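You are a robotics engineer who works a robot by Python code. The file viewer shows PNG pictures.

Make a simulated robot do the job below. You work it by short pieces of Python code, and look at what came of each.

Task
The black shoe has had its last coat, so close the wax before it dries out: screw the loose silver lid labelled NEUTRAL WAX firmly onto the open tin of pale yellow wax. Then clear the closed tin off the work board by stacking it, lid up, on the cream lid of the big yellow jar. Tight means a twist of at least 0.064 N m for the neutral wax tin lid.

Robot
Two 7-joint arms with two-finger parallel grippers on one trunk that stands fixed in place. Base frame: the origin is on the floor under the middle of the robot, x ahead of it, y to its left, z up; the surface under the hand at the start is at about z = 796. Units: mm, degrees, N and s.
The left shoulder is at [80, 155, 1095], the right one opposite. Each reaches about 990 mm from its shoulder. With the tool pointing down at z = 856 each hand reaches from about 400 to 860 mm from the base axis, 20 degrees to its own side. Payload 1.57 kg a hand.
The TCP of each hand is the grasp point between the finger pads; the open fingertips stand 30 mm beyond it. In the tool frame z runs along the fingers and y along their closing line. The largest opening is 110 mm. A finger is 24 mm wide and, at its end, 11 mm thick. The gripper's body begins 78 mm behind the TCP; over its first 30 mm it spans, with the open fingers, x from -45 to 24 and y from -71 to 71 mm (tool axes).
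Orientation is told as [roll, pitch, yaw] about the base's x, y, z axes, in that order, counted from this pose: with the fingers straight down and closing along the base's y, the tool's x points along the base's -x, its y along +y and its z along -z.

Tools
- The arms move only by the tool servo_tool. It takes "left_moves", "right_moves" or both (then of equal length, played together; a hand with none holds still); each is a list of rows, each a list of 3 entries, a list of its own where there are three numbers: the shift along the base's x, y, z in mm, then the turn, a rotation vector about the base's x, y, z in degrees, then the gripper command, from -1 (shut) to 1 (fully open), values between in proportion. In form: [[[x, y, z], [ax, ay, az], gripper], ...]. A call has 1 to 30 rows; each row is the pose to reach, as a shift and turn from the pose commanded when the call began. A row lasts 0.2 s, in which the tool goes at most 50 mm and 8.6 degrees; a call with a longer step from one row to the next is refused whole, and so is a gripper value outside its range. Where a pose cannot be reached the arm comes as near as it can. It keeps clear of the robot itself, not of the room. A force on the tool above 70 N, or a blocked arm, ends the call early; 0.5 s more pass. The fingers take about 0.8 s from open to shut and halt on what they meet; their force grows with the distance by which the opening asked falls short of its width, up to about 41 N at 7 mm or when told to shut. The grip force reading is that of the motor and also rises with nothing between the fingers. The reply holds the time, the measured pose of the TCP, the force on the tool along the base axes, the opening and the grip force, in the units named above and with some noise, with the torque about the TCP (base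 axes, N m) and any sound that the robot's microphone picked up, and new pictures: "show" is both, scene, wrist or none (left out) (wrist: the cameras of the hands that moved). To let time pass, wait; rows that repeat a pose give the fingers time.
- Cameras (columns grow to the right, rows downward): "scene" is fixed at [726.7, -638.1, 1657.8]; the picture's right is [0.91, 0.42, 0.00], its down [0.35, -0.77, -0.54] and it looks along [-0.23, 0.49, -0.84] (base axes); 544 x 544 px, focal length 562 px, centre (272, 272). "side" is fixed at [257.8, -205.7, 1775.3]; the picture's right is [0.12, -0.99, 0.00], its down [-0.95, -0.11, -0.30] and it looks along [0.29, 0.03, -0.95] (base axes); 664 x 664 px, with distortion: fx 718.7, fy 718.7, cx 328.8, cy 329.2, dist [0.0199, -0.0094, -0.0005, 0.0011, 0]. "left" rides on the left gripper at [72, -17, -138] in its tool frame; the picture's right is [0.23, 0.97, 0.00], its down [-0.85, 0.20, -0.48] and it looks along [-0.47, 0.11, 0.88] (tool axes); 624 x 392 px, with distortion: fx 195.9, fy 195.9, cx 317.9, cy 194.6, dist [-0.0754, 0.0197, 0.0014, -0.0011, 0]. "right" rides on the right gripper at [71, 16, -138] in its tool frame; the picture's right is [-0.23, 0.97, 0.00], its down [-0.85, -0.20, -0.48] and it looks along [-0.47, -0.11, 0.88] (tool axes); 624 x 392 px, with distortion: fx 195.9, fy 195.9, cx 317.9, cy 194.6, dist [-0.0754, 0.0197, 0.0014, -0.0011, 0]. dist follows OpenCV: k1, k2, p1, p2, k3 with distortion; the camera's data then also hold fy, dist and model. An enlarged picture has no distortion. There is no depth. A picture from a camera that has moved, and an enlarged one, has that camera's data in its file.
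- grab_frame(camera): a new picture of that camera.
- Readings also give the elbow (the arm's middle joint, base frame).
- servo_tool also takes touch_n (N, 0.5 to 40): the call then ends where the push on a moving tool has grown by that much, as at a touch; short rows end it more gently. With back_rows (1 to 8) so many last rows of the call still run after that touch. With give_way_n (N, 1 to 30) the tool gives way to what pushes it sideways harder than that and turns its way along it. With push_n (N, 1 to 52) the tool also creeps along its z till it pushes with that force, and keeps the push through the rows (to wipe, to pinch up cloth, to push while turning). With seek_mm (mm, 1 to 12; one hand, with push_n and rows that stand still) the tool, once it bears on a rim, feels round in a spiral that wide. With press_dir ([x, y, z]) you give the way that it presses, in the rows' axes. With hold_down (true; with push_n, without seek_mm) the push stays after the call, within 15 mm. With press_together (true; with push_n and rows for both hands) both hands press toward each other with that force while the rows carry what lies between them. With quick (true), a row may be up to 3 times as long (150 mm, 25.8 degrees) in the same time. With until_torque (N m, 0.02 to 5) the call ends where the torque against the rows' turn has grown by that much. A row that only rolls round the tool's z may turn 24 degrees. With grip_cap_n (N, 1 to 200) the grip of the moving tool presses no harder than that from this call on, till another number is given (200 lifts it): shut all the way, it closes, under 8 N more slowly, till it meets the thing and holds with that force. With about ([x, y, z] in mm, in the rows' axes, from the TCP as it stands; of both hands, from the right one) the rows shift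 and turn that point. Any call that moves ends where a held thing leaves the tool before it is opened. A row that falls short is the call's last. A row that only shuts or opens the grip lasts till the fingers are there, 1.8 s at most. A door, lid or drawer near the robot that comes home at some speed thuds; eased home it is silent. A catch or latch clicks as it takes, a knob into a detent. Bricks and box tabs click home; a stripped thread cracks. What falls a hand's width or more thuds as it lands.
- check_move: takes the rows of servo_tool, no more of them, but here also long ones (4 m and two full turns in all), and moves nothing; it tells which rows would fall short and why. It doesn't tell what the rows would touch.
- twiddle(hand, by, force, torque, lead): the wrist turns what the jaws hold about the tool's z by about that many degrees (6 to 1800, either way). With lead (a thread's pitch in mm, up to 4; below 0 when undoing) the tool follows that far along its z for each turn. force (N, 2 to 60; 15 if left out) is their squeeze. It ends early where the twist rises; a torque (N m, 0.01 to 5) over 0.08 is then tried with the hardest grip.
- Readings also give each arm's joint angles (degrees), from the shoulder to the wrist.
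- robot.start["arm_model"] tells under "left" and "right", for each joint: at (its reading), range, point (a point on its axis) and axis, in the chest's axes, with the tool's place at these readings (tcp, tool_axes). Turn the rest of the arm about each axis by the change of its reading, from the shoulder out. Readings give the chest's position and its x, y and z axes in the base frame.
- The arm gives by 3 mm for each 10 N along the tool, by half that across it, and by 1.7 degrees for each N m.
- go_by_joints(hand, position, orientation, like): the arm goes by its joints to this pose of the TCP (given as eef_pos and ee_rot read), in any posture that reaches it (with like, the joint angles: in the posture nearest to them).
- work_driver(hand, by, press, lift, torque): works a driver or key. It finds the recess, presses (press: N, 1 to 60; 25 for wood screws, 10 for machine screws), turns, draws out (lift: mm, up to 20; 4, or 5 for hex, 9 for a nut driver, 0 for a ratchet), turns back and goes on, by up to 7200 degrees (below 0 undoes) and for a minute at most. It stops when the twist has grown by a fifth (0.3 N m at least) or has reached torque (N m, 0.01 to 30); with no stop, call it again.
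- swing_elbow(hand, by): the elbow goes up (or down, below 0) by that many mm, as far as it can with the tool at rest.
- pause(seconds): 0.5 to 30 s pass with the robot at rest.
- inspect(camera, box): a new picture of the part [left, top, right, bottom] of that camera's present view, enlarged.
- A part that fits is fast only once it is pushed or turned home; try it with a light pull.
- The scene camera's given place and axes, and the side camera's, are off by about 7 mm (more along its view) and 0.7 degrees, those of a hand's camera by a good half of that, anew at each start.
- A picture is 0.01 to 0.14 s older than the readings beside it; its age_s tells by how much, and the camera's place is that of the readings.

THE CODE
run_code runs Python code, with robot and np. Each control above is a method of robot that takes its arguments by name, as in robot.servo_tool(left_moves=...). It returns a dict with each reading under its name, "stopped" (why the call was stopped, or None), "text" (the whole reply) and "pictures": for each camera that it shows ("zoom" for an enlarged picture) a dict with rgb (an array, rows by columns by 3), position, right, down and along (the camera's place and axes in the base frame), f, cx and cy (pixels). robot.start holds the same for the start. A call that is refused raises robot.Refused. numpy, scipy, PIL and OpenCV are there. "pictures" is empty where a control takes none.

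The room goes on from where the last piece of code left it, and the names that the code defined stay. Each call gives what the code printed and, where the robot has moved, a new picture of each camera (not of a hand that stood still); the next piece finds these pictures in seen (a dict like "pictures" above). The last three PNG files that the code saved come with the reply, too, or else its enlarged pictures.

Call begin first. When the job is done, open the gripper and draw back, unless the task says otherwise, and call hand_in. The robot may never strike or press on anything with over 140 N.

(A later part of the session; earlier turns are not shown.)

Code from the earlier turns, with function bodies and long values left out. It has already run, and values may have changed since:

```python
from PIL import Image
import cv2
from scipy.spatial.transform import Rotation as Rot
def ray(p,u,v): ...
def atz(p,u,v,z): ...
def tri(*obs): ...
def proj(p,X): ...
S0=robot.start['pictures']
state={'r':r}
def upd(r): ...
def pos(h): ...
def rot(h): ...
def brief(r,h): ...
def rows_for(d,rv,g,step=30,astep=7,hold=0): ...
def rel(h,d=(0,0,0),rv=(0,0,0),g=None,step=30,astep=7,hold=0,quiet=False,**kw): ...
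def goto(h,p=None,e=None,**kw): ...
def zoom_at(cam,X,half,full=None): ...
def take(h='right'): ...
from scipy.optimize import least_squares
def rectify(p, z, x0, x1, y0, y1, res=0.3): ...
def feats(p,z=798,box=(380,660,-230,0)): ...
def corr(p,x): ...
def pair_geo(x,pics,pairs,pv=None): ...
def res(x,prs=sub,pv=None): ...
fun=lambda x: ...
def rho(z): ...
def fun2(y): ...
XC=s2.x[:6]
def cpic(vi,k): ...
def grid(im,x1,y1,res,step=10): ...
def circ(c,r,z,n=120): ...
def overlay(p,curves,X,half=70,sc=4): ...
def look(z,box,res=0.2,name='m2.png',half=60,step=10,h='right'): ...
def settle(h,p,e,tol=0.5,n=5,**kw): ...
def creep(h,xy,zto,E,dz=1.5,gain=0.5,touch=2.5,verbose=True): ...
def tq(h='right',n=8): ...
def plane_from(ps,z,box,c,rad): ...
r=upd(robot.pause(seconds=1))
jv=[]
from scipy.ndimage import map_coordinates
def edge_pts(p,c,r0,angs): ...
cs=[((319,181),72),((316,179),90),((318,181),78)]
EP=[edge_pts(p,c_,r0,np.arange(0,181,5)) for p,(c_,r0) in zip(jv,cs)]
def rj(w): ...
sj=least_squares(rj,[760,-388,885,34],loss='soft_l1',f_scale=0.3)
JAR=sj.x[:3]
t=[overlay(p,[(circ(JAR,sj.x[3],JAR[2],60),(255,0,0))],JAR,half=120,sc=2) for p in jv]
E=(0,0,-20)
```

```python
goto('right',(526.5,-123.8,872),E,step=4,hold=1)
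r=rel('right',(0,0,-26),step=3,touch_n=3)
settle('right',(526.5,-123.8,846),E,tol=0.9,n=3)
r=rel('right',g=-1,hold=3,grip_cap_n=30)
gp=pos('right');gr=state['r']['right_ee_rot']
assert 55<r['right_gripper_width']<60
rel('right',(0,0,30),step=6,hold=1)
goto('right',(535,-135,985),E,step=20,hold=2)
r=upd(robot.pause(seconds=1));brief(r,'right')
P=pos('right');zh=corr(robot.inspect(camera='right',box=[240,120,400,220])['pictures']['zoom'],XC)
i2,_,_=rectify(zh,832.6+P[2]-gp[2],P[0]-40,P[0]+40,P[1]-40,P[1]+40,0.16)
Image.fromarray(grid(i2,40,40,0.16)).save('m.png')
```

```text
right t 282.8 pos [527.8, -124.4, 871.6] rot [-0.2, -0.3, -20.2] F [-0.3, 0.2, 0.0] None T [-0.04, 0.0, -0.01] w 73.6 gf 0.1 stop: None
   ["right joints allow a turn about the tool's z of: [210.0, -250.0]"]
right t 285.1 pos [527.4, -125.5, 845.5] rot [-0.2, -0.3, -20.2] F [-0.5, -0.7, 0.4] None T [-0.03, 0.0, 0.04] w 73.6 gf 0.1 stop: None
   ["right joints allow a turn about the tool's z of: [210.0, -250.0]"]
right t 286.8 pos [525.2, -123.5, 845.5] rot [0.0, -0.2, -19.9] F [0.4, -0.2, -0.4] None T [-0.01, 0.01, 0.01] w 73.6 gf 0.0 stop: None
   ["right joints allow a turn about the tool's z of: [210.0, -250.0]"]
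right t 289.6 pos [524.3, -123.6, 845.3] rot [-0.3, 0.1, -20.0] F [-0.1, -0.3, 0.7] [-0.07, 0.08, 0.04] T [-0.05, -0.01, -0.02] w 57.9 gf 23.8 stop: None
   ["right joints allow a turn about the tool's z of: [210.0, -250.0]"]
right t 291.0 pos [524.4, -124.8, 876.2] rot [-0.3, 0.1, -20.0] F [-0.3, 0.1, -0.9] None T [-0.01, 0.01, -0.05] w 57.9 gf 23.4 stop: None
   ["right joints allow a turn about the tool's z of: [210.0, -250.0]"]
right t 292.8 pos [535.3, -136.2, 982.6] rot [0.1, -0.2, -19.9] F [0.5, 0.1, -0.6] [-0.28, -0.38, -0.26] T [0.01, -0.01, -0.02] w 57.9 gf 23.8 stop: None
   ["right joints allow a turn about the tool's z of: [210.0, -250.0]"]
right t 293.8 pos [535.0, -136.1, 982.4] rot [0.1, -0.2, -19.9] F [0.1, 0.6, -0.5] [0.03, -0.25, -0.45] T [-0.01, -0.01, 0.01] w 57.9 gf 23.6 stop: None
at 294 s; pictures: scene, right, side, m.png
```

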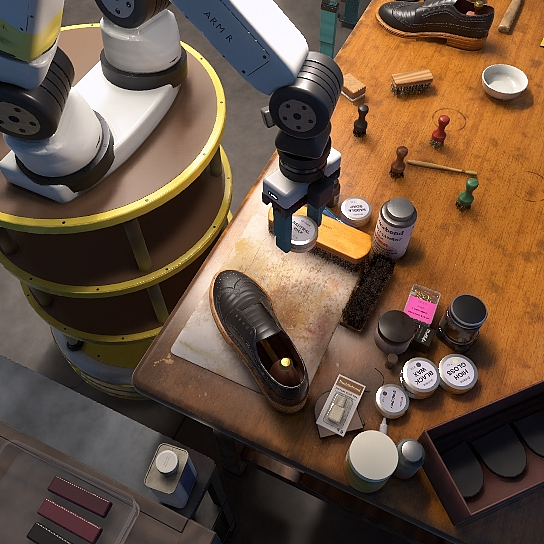

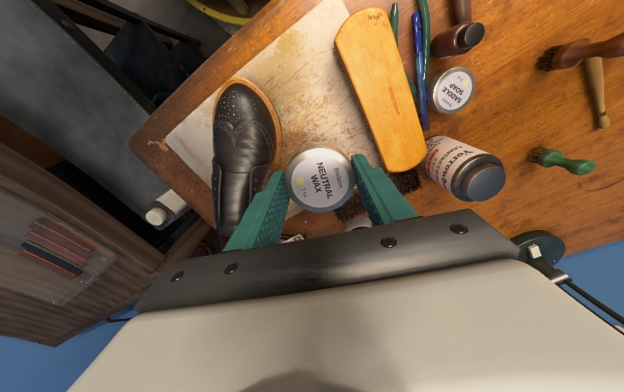

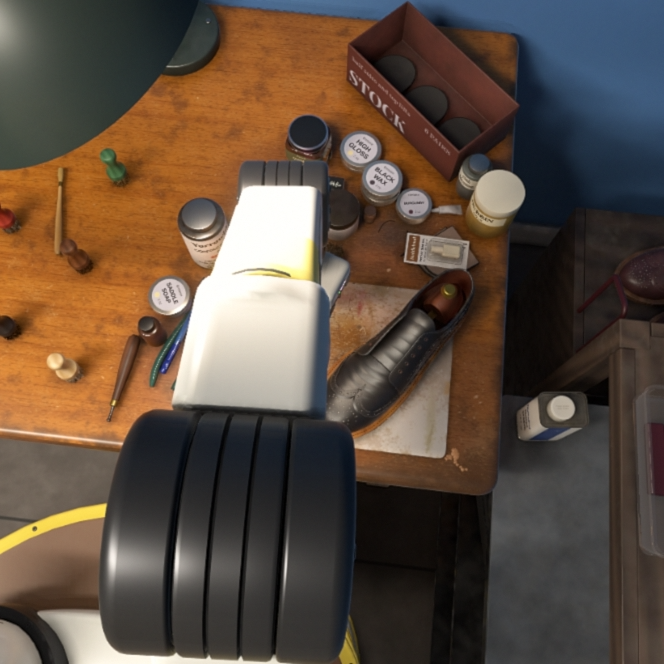

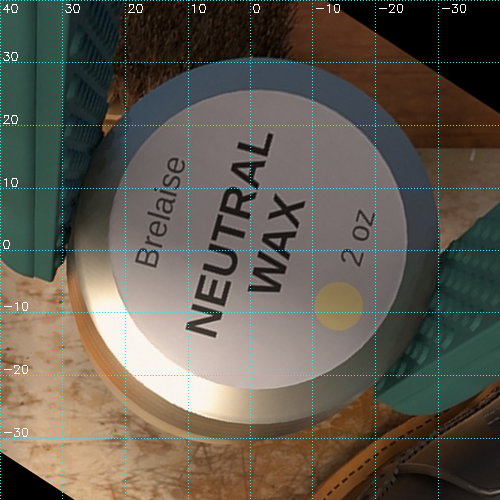

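```python
T2=np.array([757.8,-386.0])
goto('right',(*T2,980),E,step=18,hold=2)
goto('right',(*T2,950),E,step=5,hold=1,touch_n=3)
settle('right',(*T2,947),E,tol=0.8,n=3)
s2_=robot.inspect(camera='scene',box=[325,395,435,505])['pictures']['zoom']
zh=corr(robot.inspect(camera='right',box=[240,100,400,220])['pictures']['zoom'],XC)
o=overlay(zh,[(circ(JAR,33,JAR[2],60),(255,0,0))],JAR,half=200,sc=2)
Image.fromarray(o).save('m.png');Image.fromarray(s2_['rgb']).save('m2.png')
```

```text
right t 298.7 pos [758.2, -383.3, 982.2] rot [0.1, 0.0, -19.9] F [0.5, 0.3, 0.0] [0.17, 0.02, -0.5] T [0.01, -0.01, 0.0] w 57.9 gf 23.7 stop: None
   ["right joints allow a turn about the tool's z of: [180.0, -180.0]"]
right t 300.6 pos [758.7, -385.6, 950.1] rot [0.1, 0.0, -19.9] F [-0.1, 0.5, -0.5] None T [0.01, -0.03, 0.02] w 57.9 gf 23.8 stop: None
   ["right joints allow a turn about the tool's z of: [180.0, -180.0]"]
right t 302.7 pos [757.7, -385.9, 946.7] rot [-0.1, -0.3, -20.3] F [0.1, -0.4, -1.0] None T [0.01, 0.01, -0.01] w 57.9 gf 23.8 stop: None
   ["right joints allow a turn about the tool's z of: [180.0, -180.0]"]
at 303 s; pictures: scene, right, side, m.png, m2.png
```

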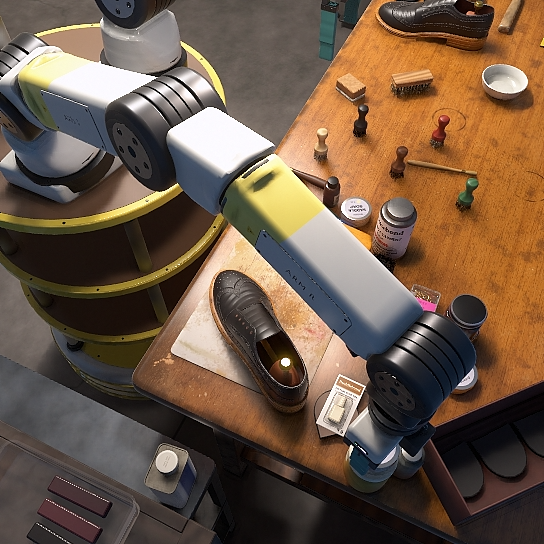

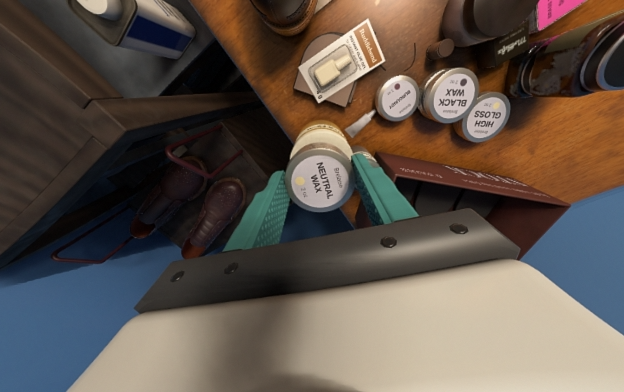

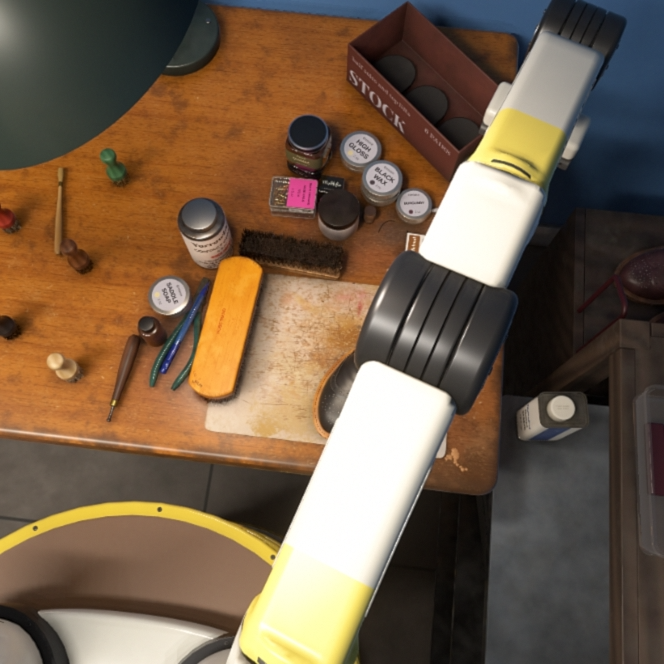

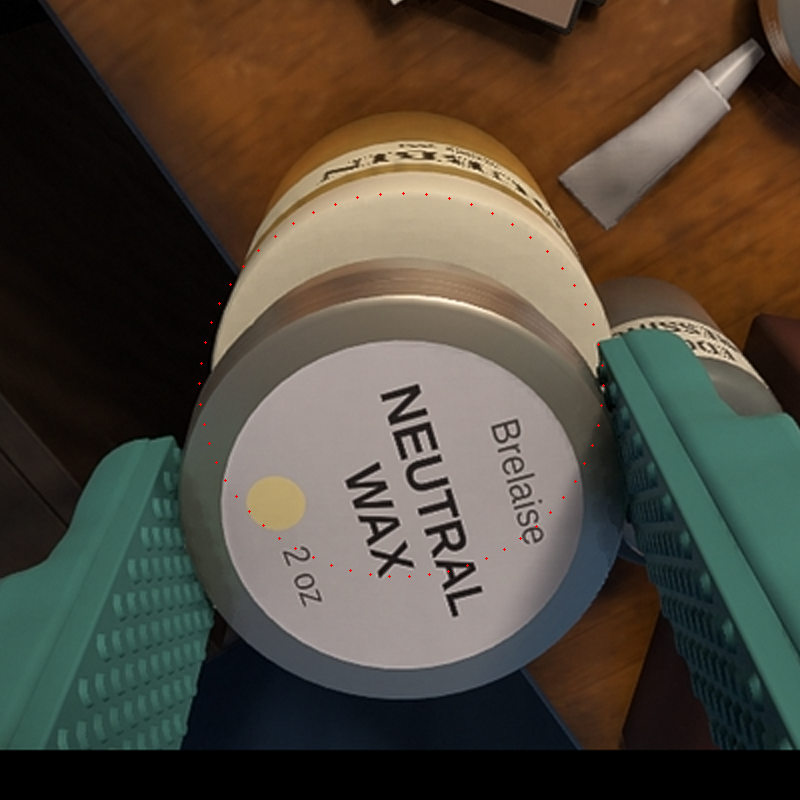

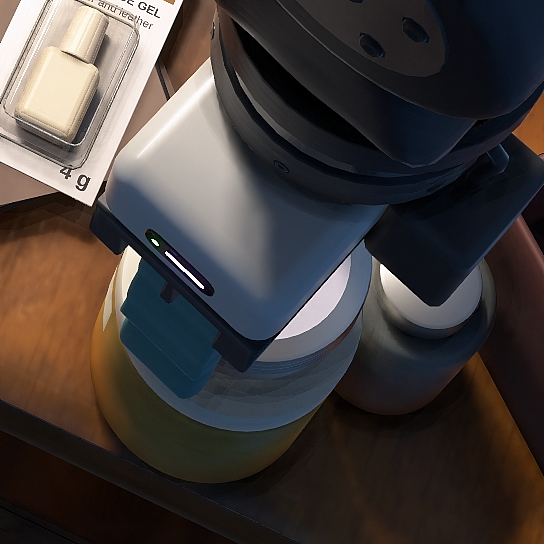

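```python
r=rel('right',(0.7,1.0,-10),step=2,touch_n=2.5)
if not r['stopped']:
    r=rel('right',(0,0,-18),step=0.6,touch_n=2.5)
r=upd(robot.pause(seconds=1.5));brief(r,'right')
s2_=robot.inspect(camera='scene',box=[325,395,435,505])['pictures']['zoom']
zh=robot.inspect(camera='right',box=[240,100,400,220])
```

```text
right t 304.4 pos [758.8, -386.8, 935.6] rot [-0.1, -0.3, -20.3] F [1.0, -1.0, -1.2] None T [0.02, -0.01, 0.01] w 57.9 gf 23.8 stop: None
   ["right joints allow a turn about the tool's z of: [180.0, -180.0]"]
right t 309.4 pos [757.7, -386.4, 926.3] rot [-0.1, -0.3, -20.3] F [-0.1, 0.3, 0.6] None T [0.03, 0.04, 0.0] w 57.9 gf 23.4 stop: stopped in row 23 (right hand): the force on the tool changed by as much as was asked; the commanded pose now lies on the row's line, as far along as the tool got
   ["right joints allow a turn about the tool's z of: [180.0, -180.0]", "stopped in row 23 (right hand): the force on the tool changed by as much as was asked; the commanded pose now lies on the row's line, as far along as the tool got"]
right t 310.9 pos [757.7, -386.3, 926.3] rot [-0.1, -0.3, -20.3] F [0.4, -0.1, -0.1] [0.16, -0.12, -0.04] T [-0.01, 0.01, 0.01] w 57.9 gf 23.4 stop: None
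at 311 s; pictures: scene, right, side, 459_zoom.png, 460_zoom.png
```

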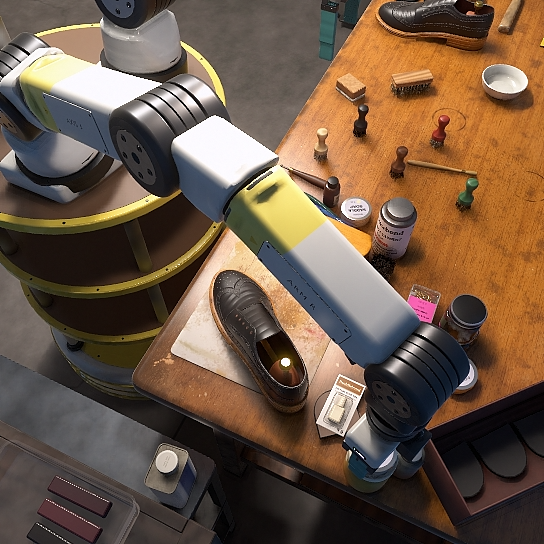

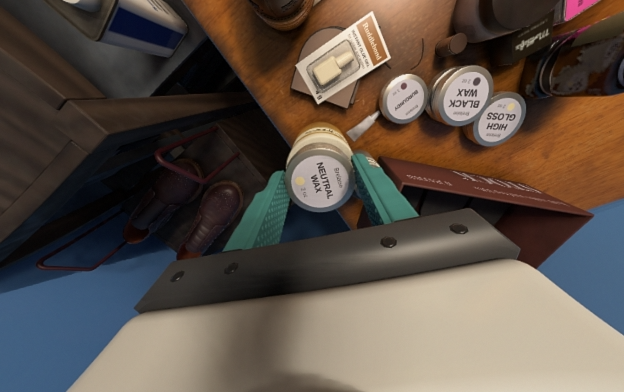

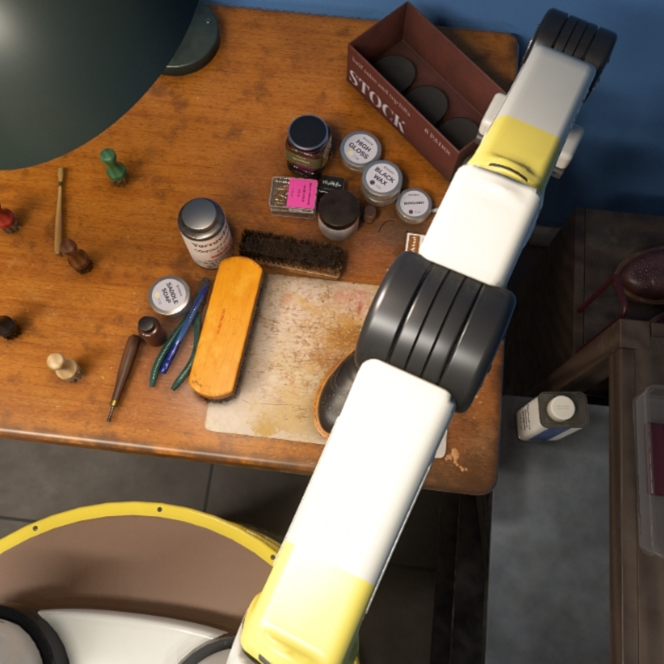

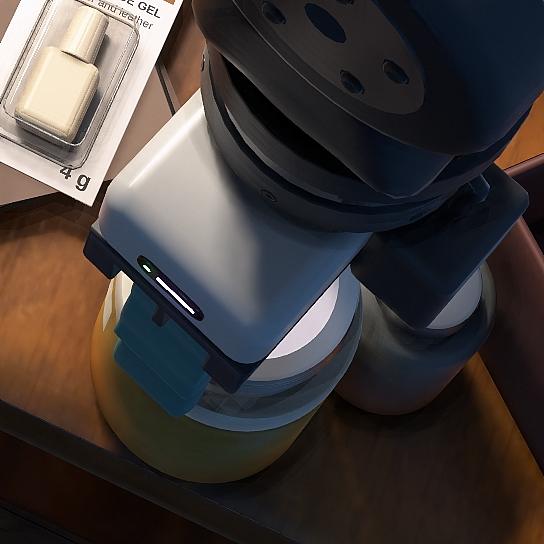

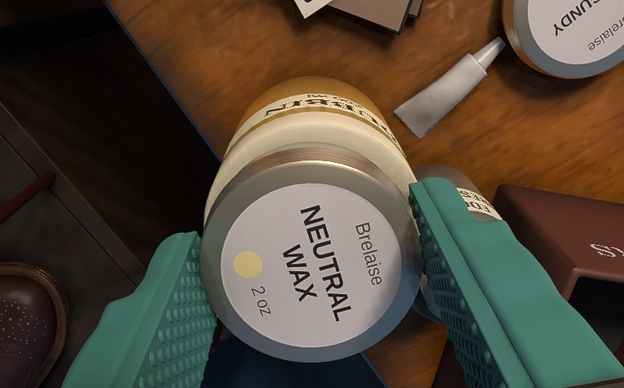

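```python
rel('right',g=0.2,hold=3)
rel('right',g=0.6,hold=2)
rel('right',(0,0,30),step=5,touch_n=4)
goto('right',(750,-383,995),E,step=12,hold=2)
upd(robot.pause(seconds=0.6))
pz=corr(zoom_at('right',JAR+[0,0,15],55),XC)
goto('right',(660,-370,1010),E,step=20,hold=2)
upd(robot.pause(seconds=0.6))
pz2=corr(zoom_at('right',JAR+[0,0,15],45),XC)
Image.fromarray(np.vstack([pz['rgb'],pz2['rgb']])).save('m.png')
goto('right',(445,-415,1050),(0,0,0),g=1,step=25,hold=2)
upd(robot.pause(seconds=3))
s1=robot.inspect(camera='side',box=[410,130,550,270])['pictures']['zoom']
s2_=robot.inspect(camera='scene',box=[330,410,440,520])['pictures']['zoom']
Image.fromarray(np.hstack([cv2.resize(s1['rgb'],(600,600)),cv2.resize(s2_['rgb'],(600,600))])).save('m2.png')
now={c_:robot.grab_frame(camera=c_)['pictures'][c_]['rgb'] for c_ in('side','scene')}
df=[cv2.resize(np.clip(np.abs(cv2.GaussianBlur(now[c_],(3,3),0).astype(int)-cv2.GaussianBlur(S0[c_]['rgb'],(3,3),0))*3,0,255).astype(np.uint8),(664,664)) for c_ in now]
Image.fromarray(np.hstack(df)).save('m3.png')
```

```text
right t 312.3 pos [757.8, -386.3, 926.4] rot [-0.1, -0.2, -20.3] F [-1.3, -1.2, 0.3] [0.12, 0.05, -0.25] T [-0.01, 0.02, 0.0] w 65.6 gf 0.1 stop: None
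   ["right joints allow a turn about the tool's z of: [180.0, -180.0]"]
right t 313.5 pos [757.9, -386.2, 926.4] rot [-0.2, 0.0, -20.4] F [-0.5, 0.2, -0.1] [0.19, 0.0, 0.13] T [0.02, -0.03, 0.0] w 87.8 gf 0.0 stop: None
   ["right joints allow a turn about the tool's z of: [180.0, -180.0]"]
right t 315.1 pos [757.3, -384.8, 953.0] rot [-0.2, -0.1, -20.4] F [-0.1, 1.1, 0.1] None T [-0.04, -0.03, -0.01] w 87.8 gf 0.1 stop: None
   ["right joints allow a turn about the tool's z of: [180.0, -180.0]"]
right t 316.4 pos [749.6, -383.9, 996.9] rot [-0.1, 0.0, -19.8] F [0.0, 0.8, -0.1] [-0.47, -0.01, 0.32] T [0.02, 0.01, -0.05] w 87.8 gf 0.0 stop: None
   ["right joints allow a turn about the tool's z of: [180.0, -180.0]"]
right t 318.5 pos [661.4, -368.3, 1008.6] rot [0.3, 0.2, -19.9] F [0.9, 0.3, 0.7] [-0.42, -0.02, -0.01] T [-0.01, 0.0, 0.0] w 87.8 gf 0.0 stop: None
   ["right joints allow a turn about the tool's z of: [200.0, -190.0]"]
right t 321.7 pos [444.0, -417.8, 1052.1] rot [0.3, -0.3, -0.1] F [-0.4, -0.3, 0.1] [-0.26, -0.04, -0.05] T [-0.01, -0.03, -0.03] w 109.7 gf 0.0 stop: None
   ["right joints allow a turn about the tool's z of: [270.0, -140.0]"]
at 325 s; pictures: scene, right, side, m.png, m2.png, m3.png
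```

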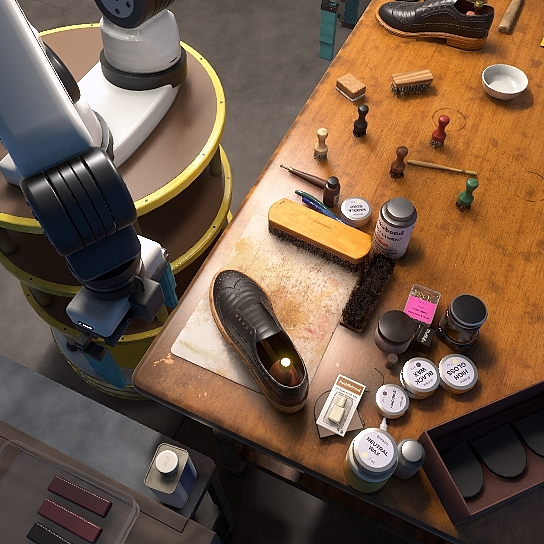

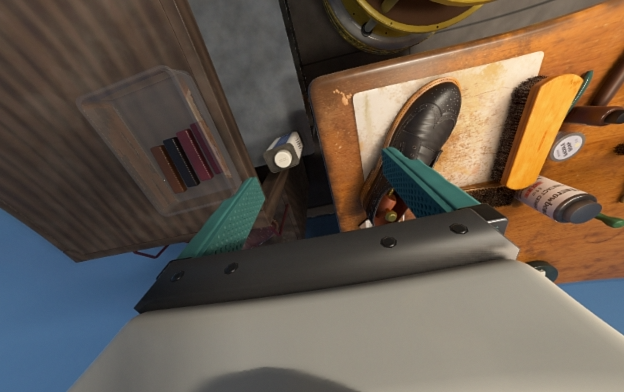

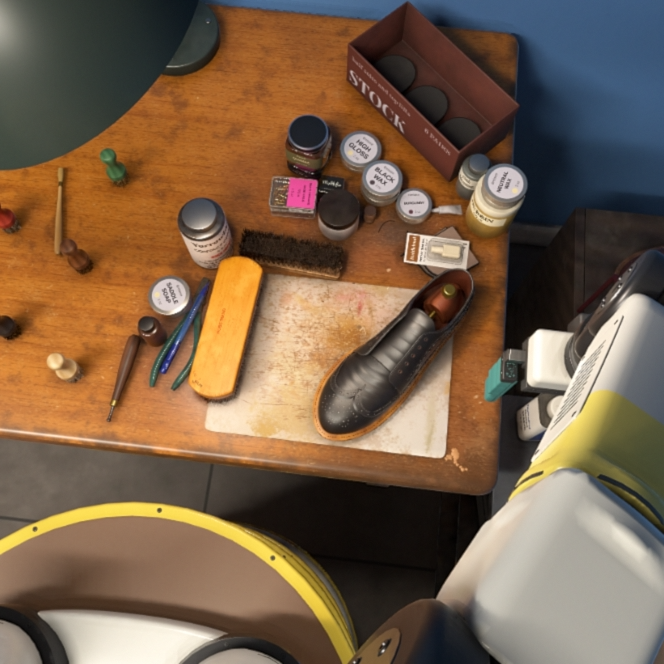

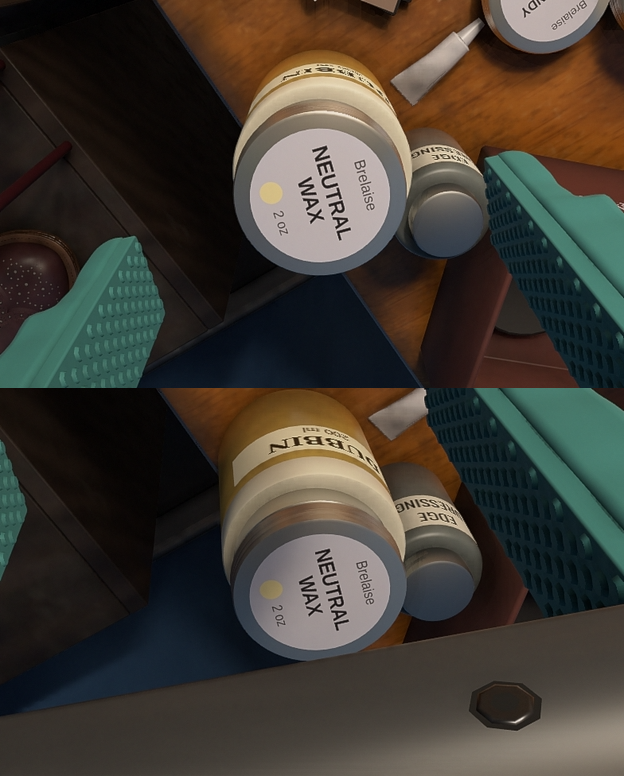

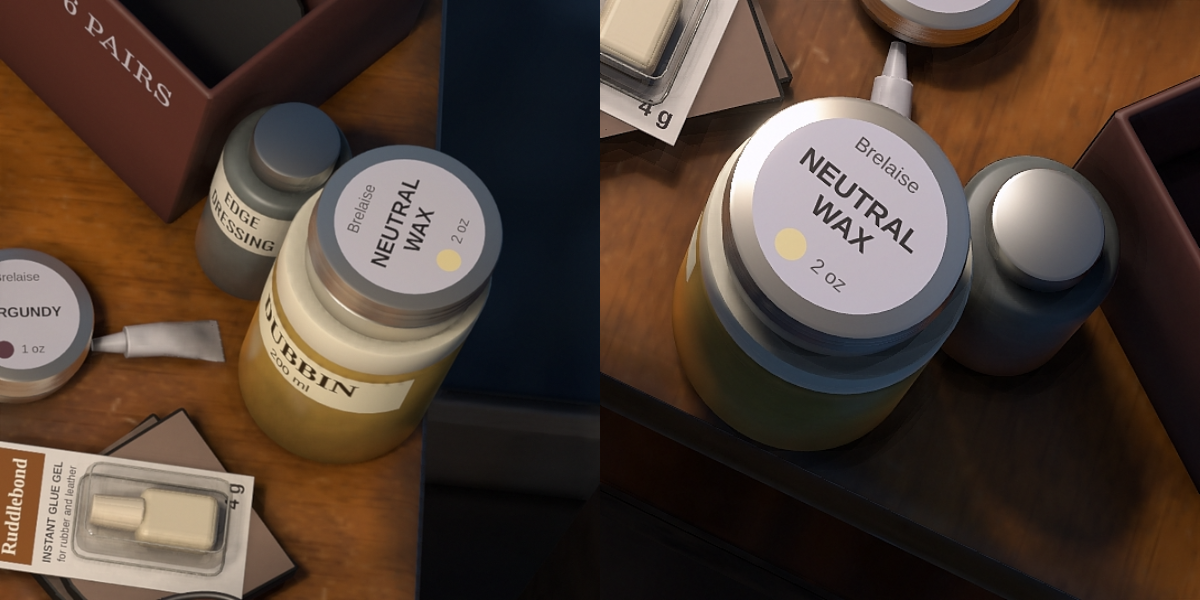

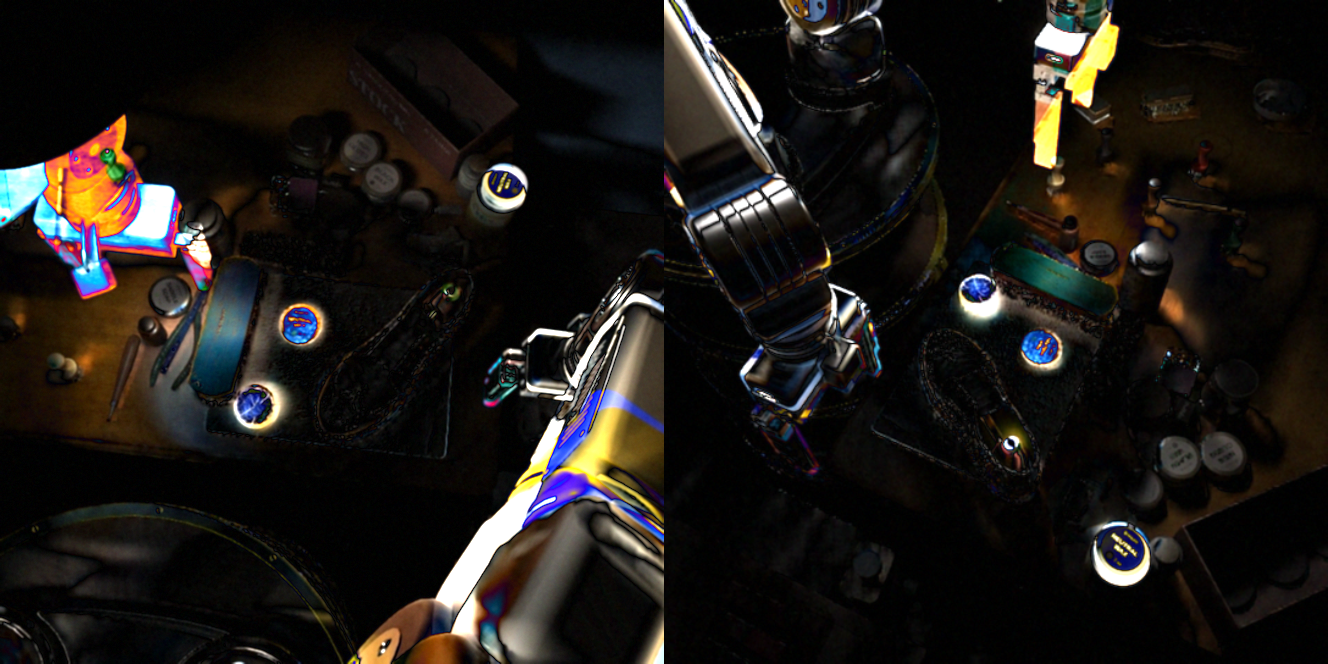

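Request:
hand_in()

```text
Handed in.
```

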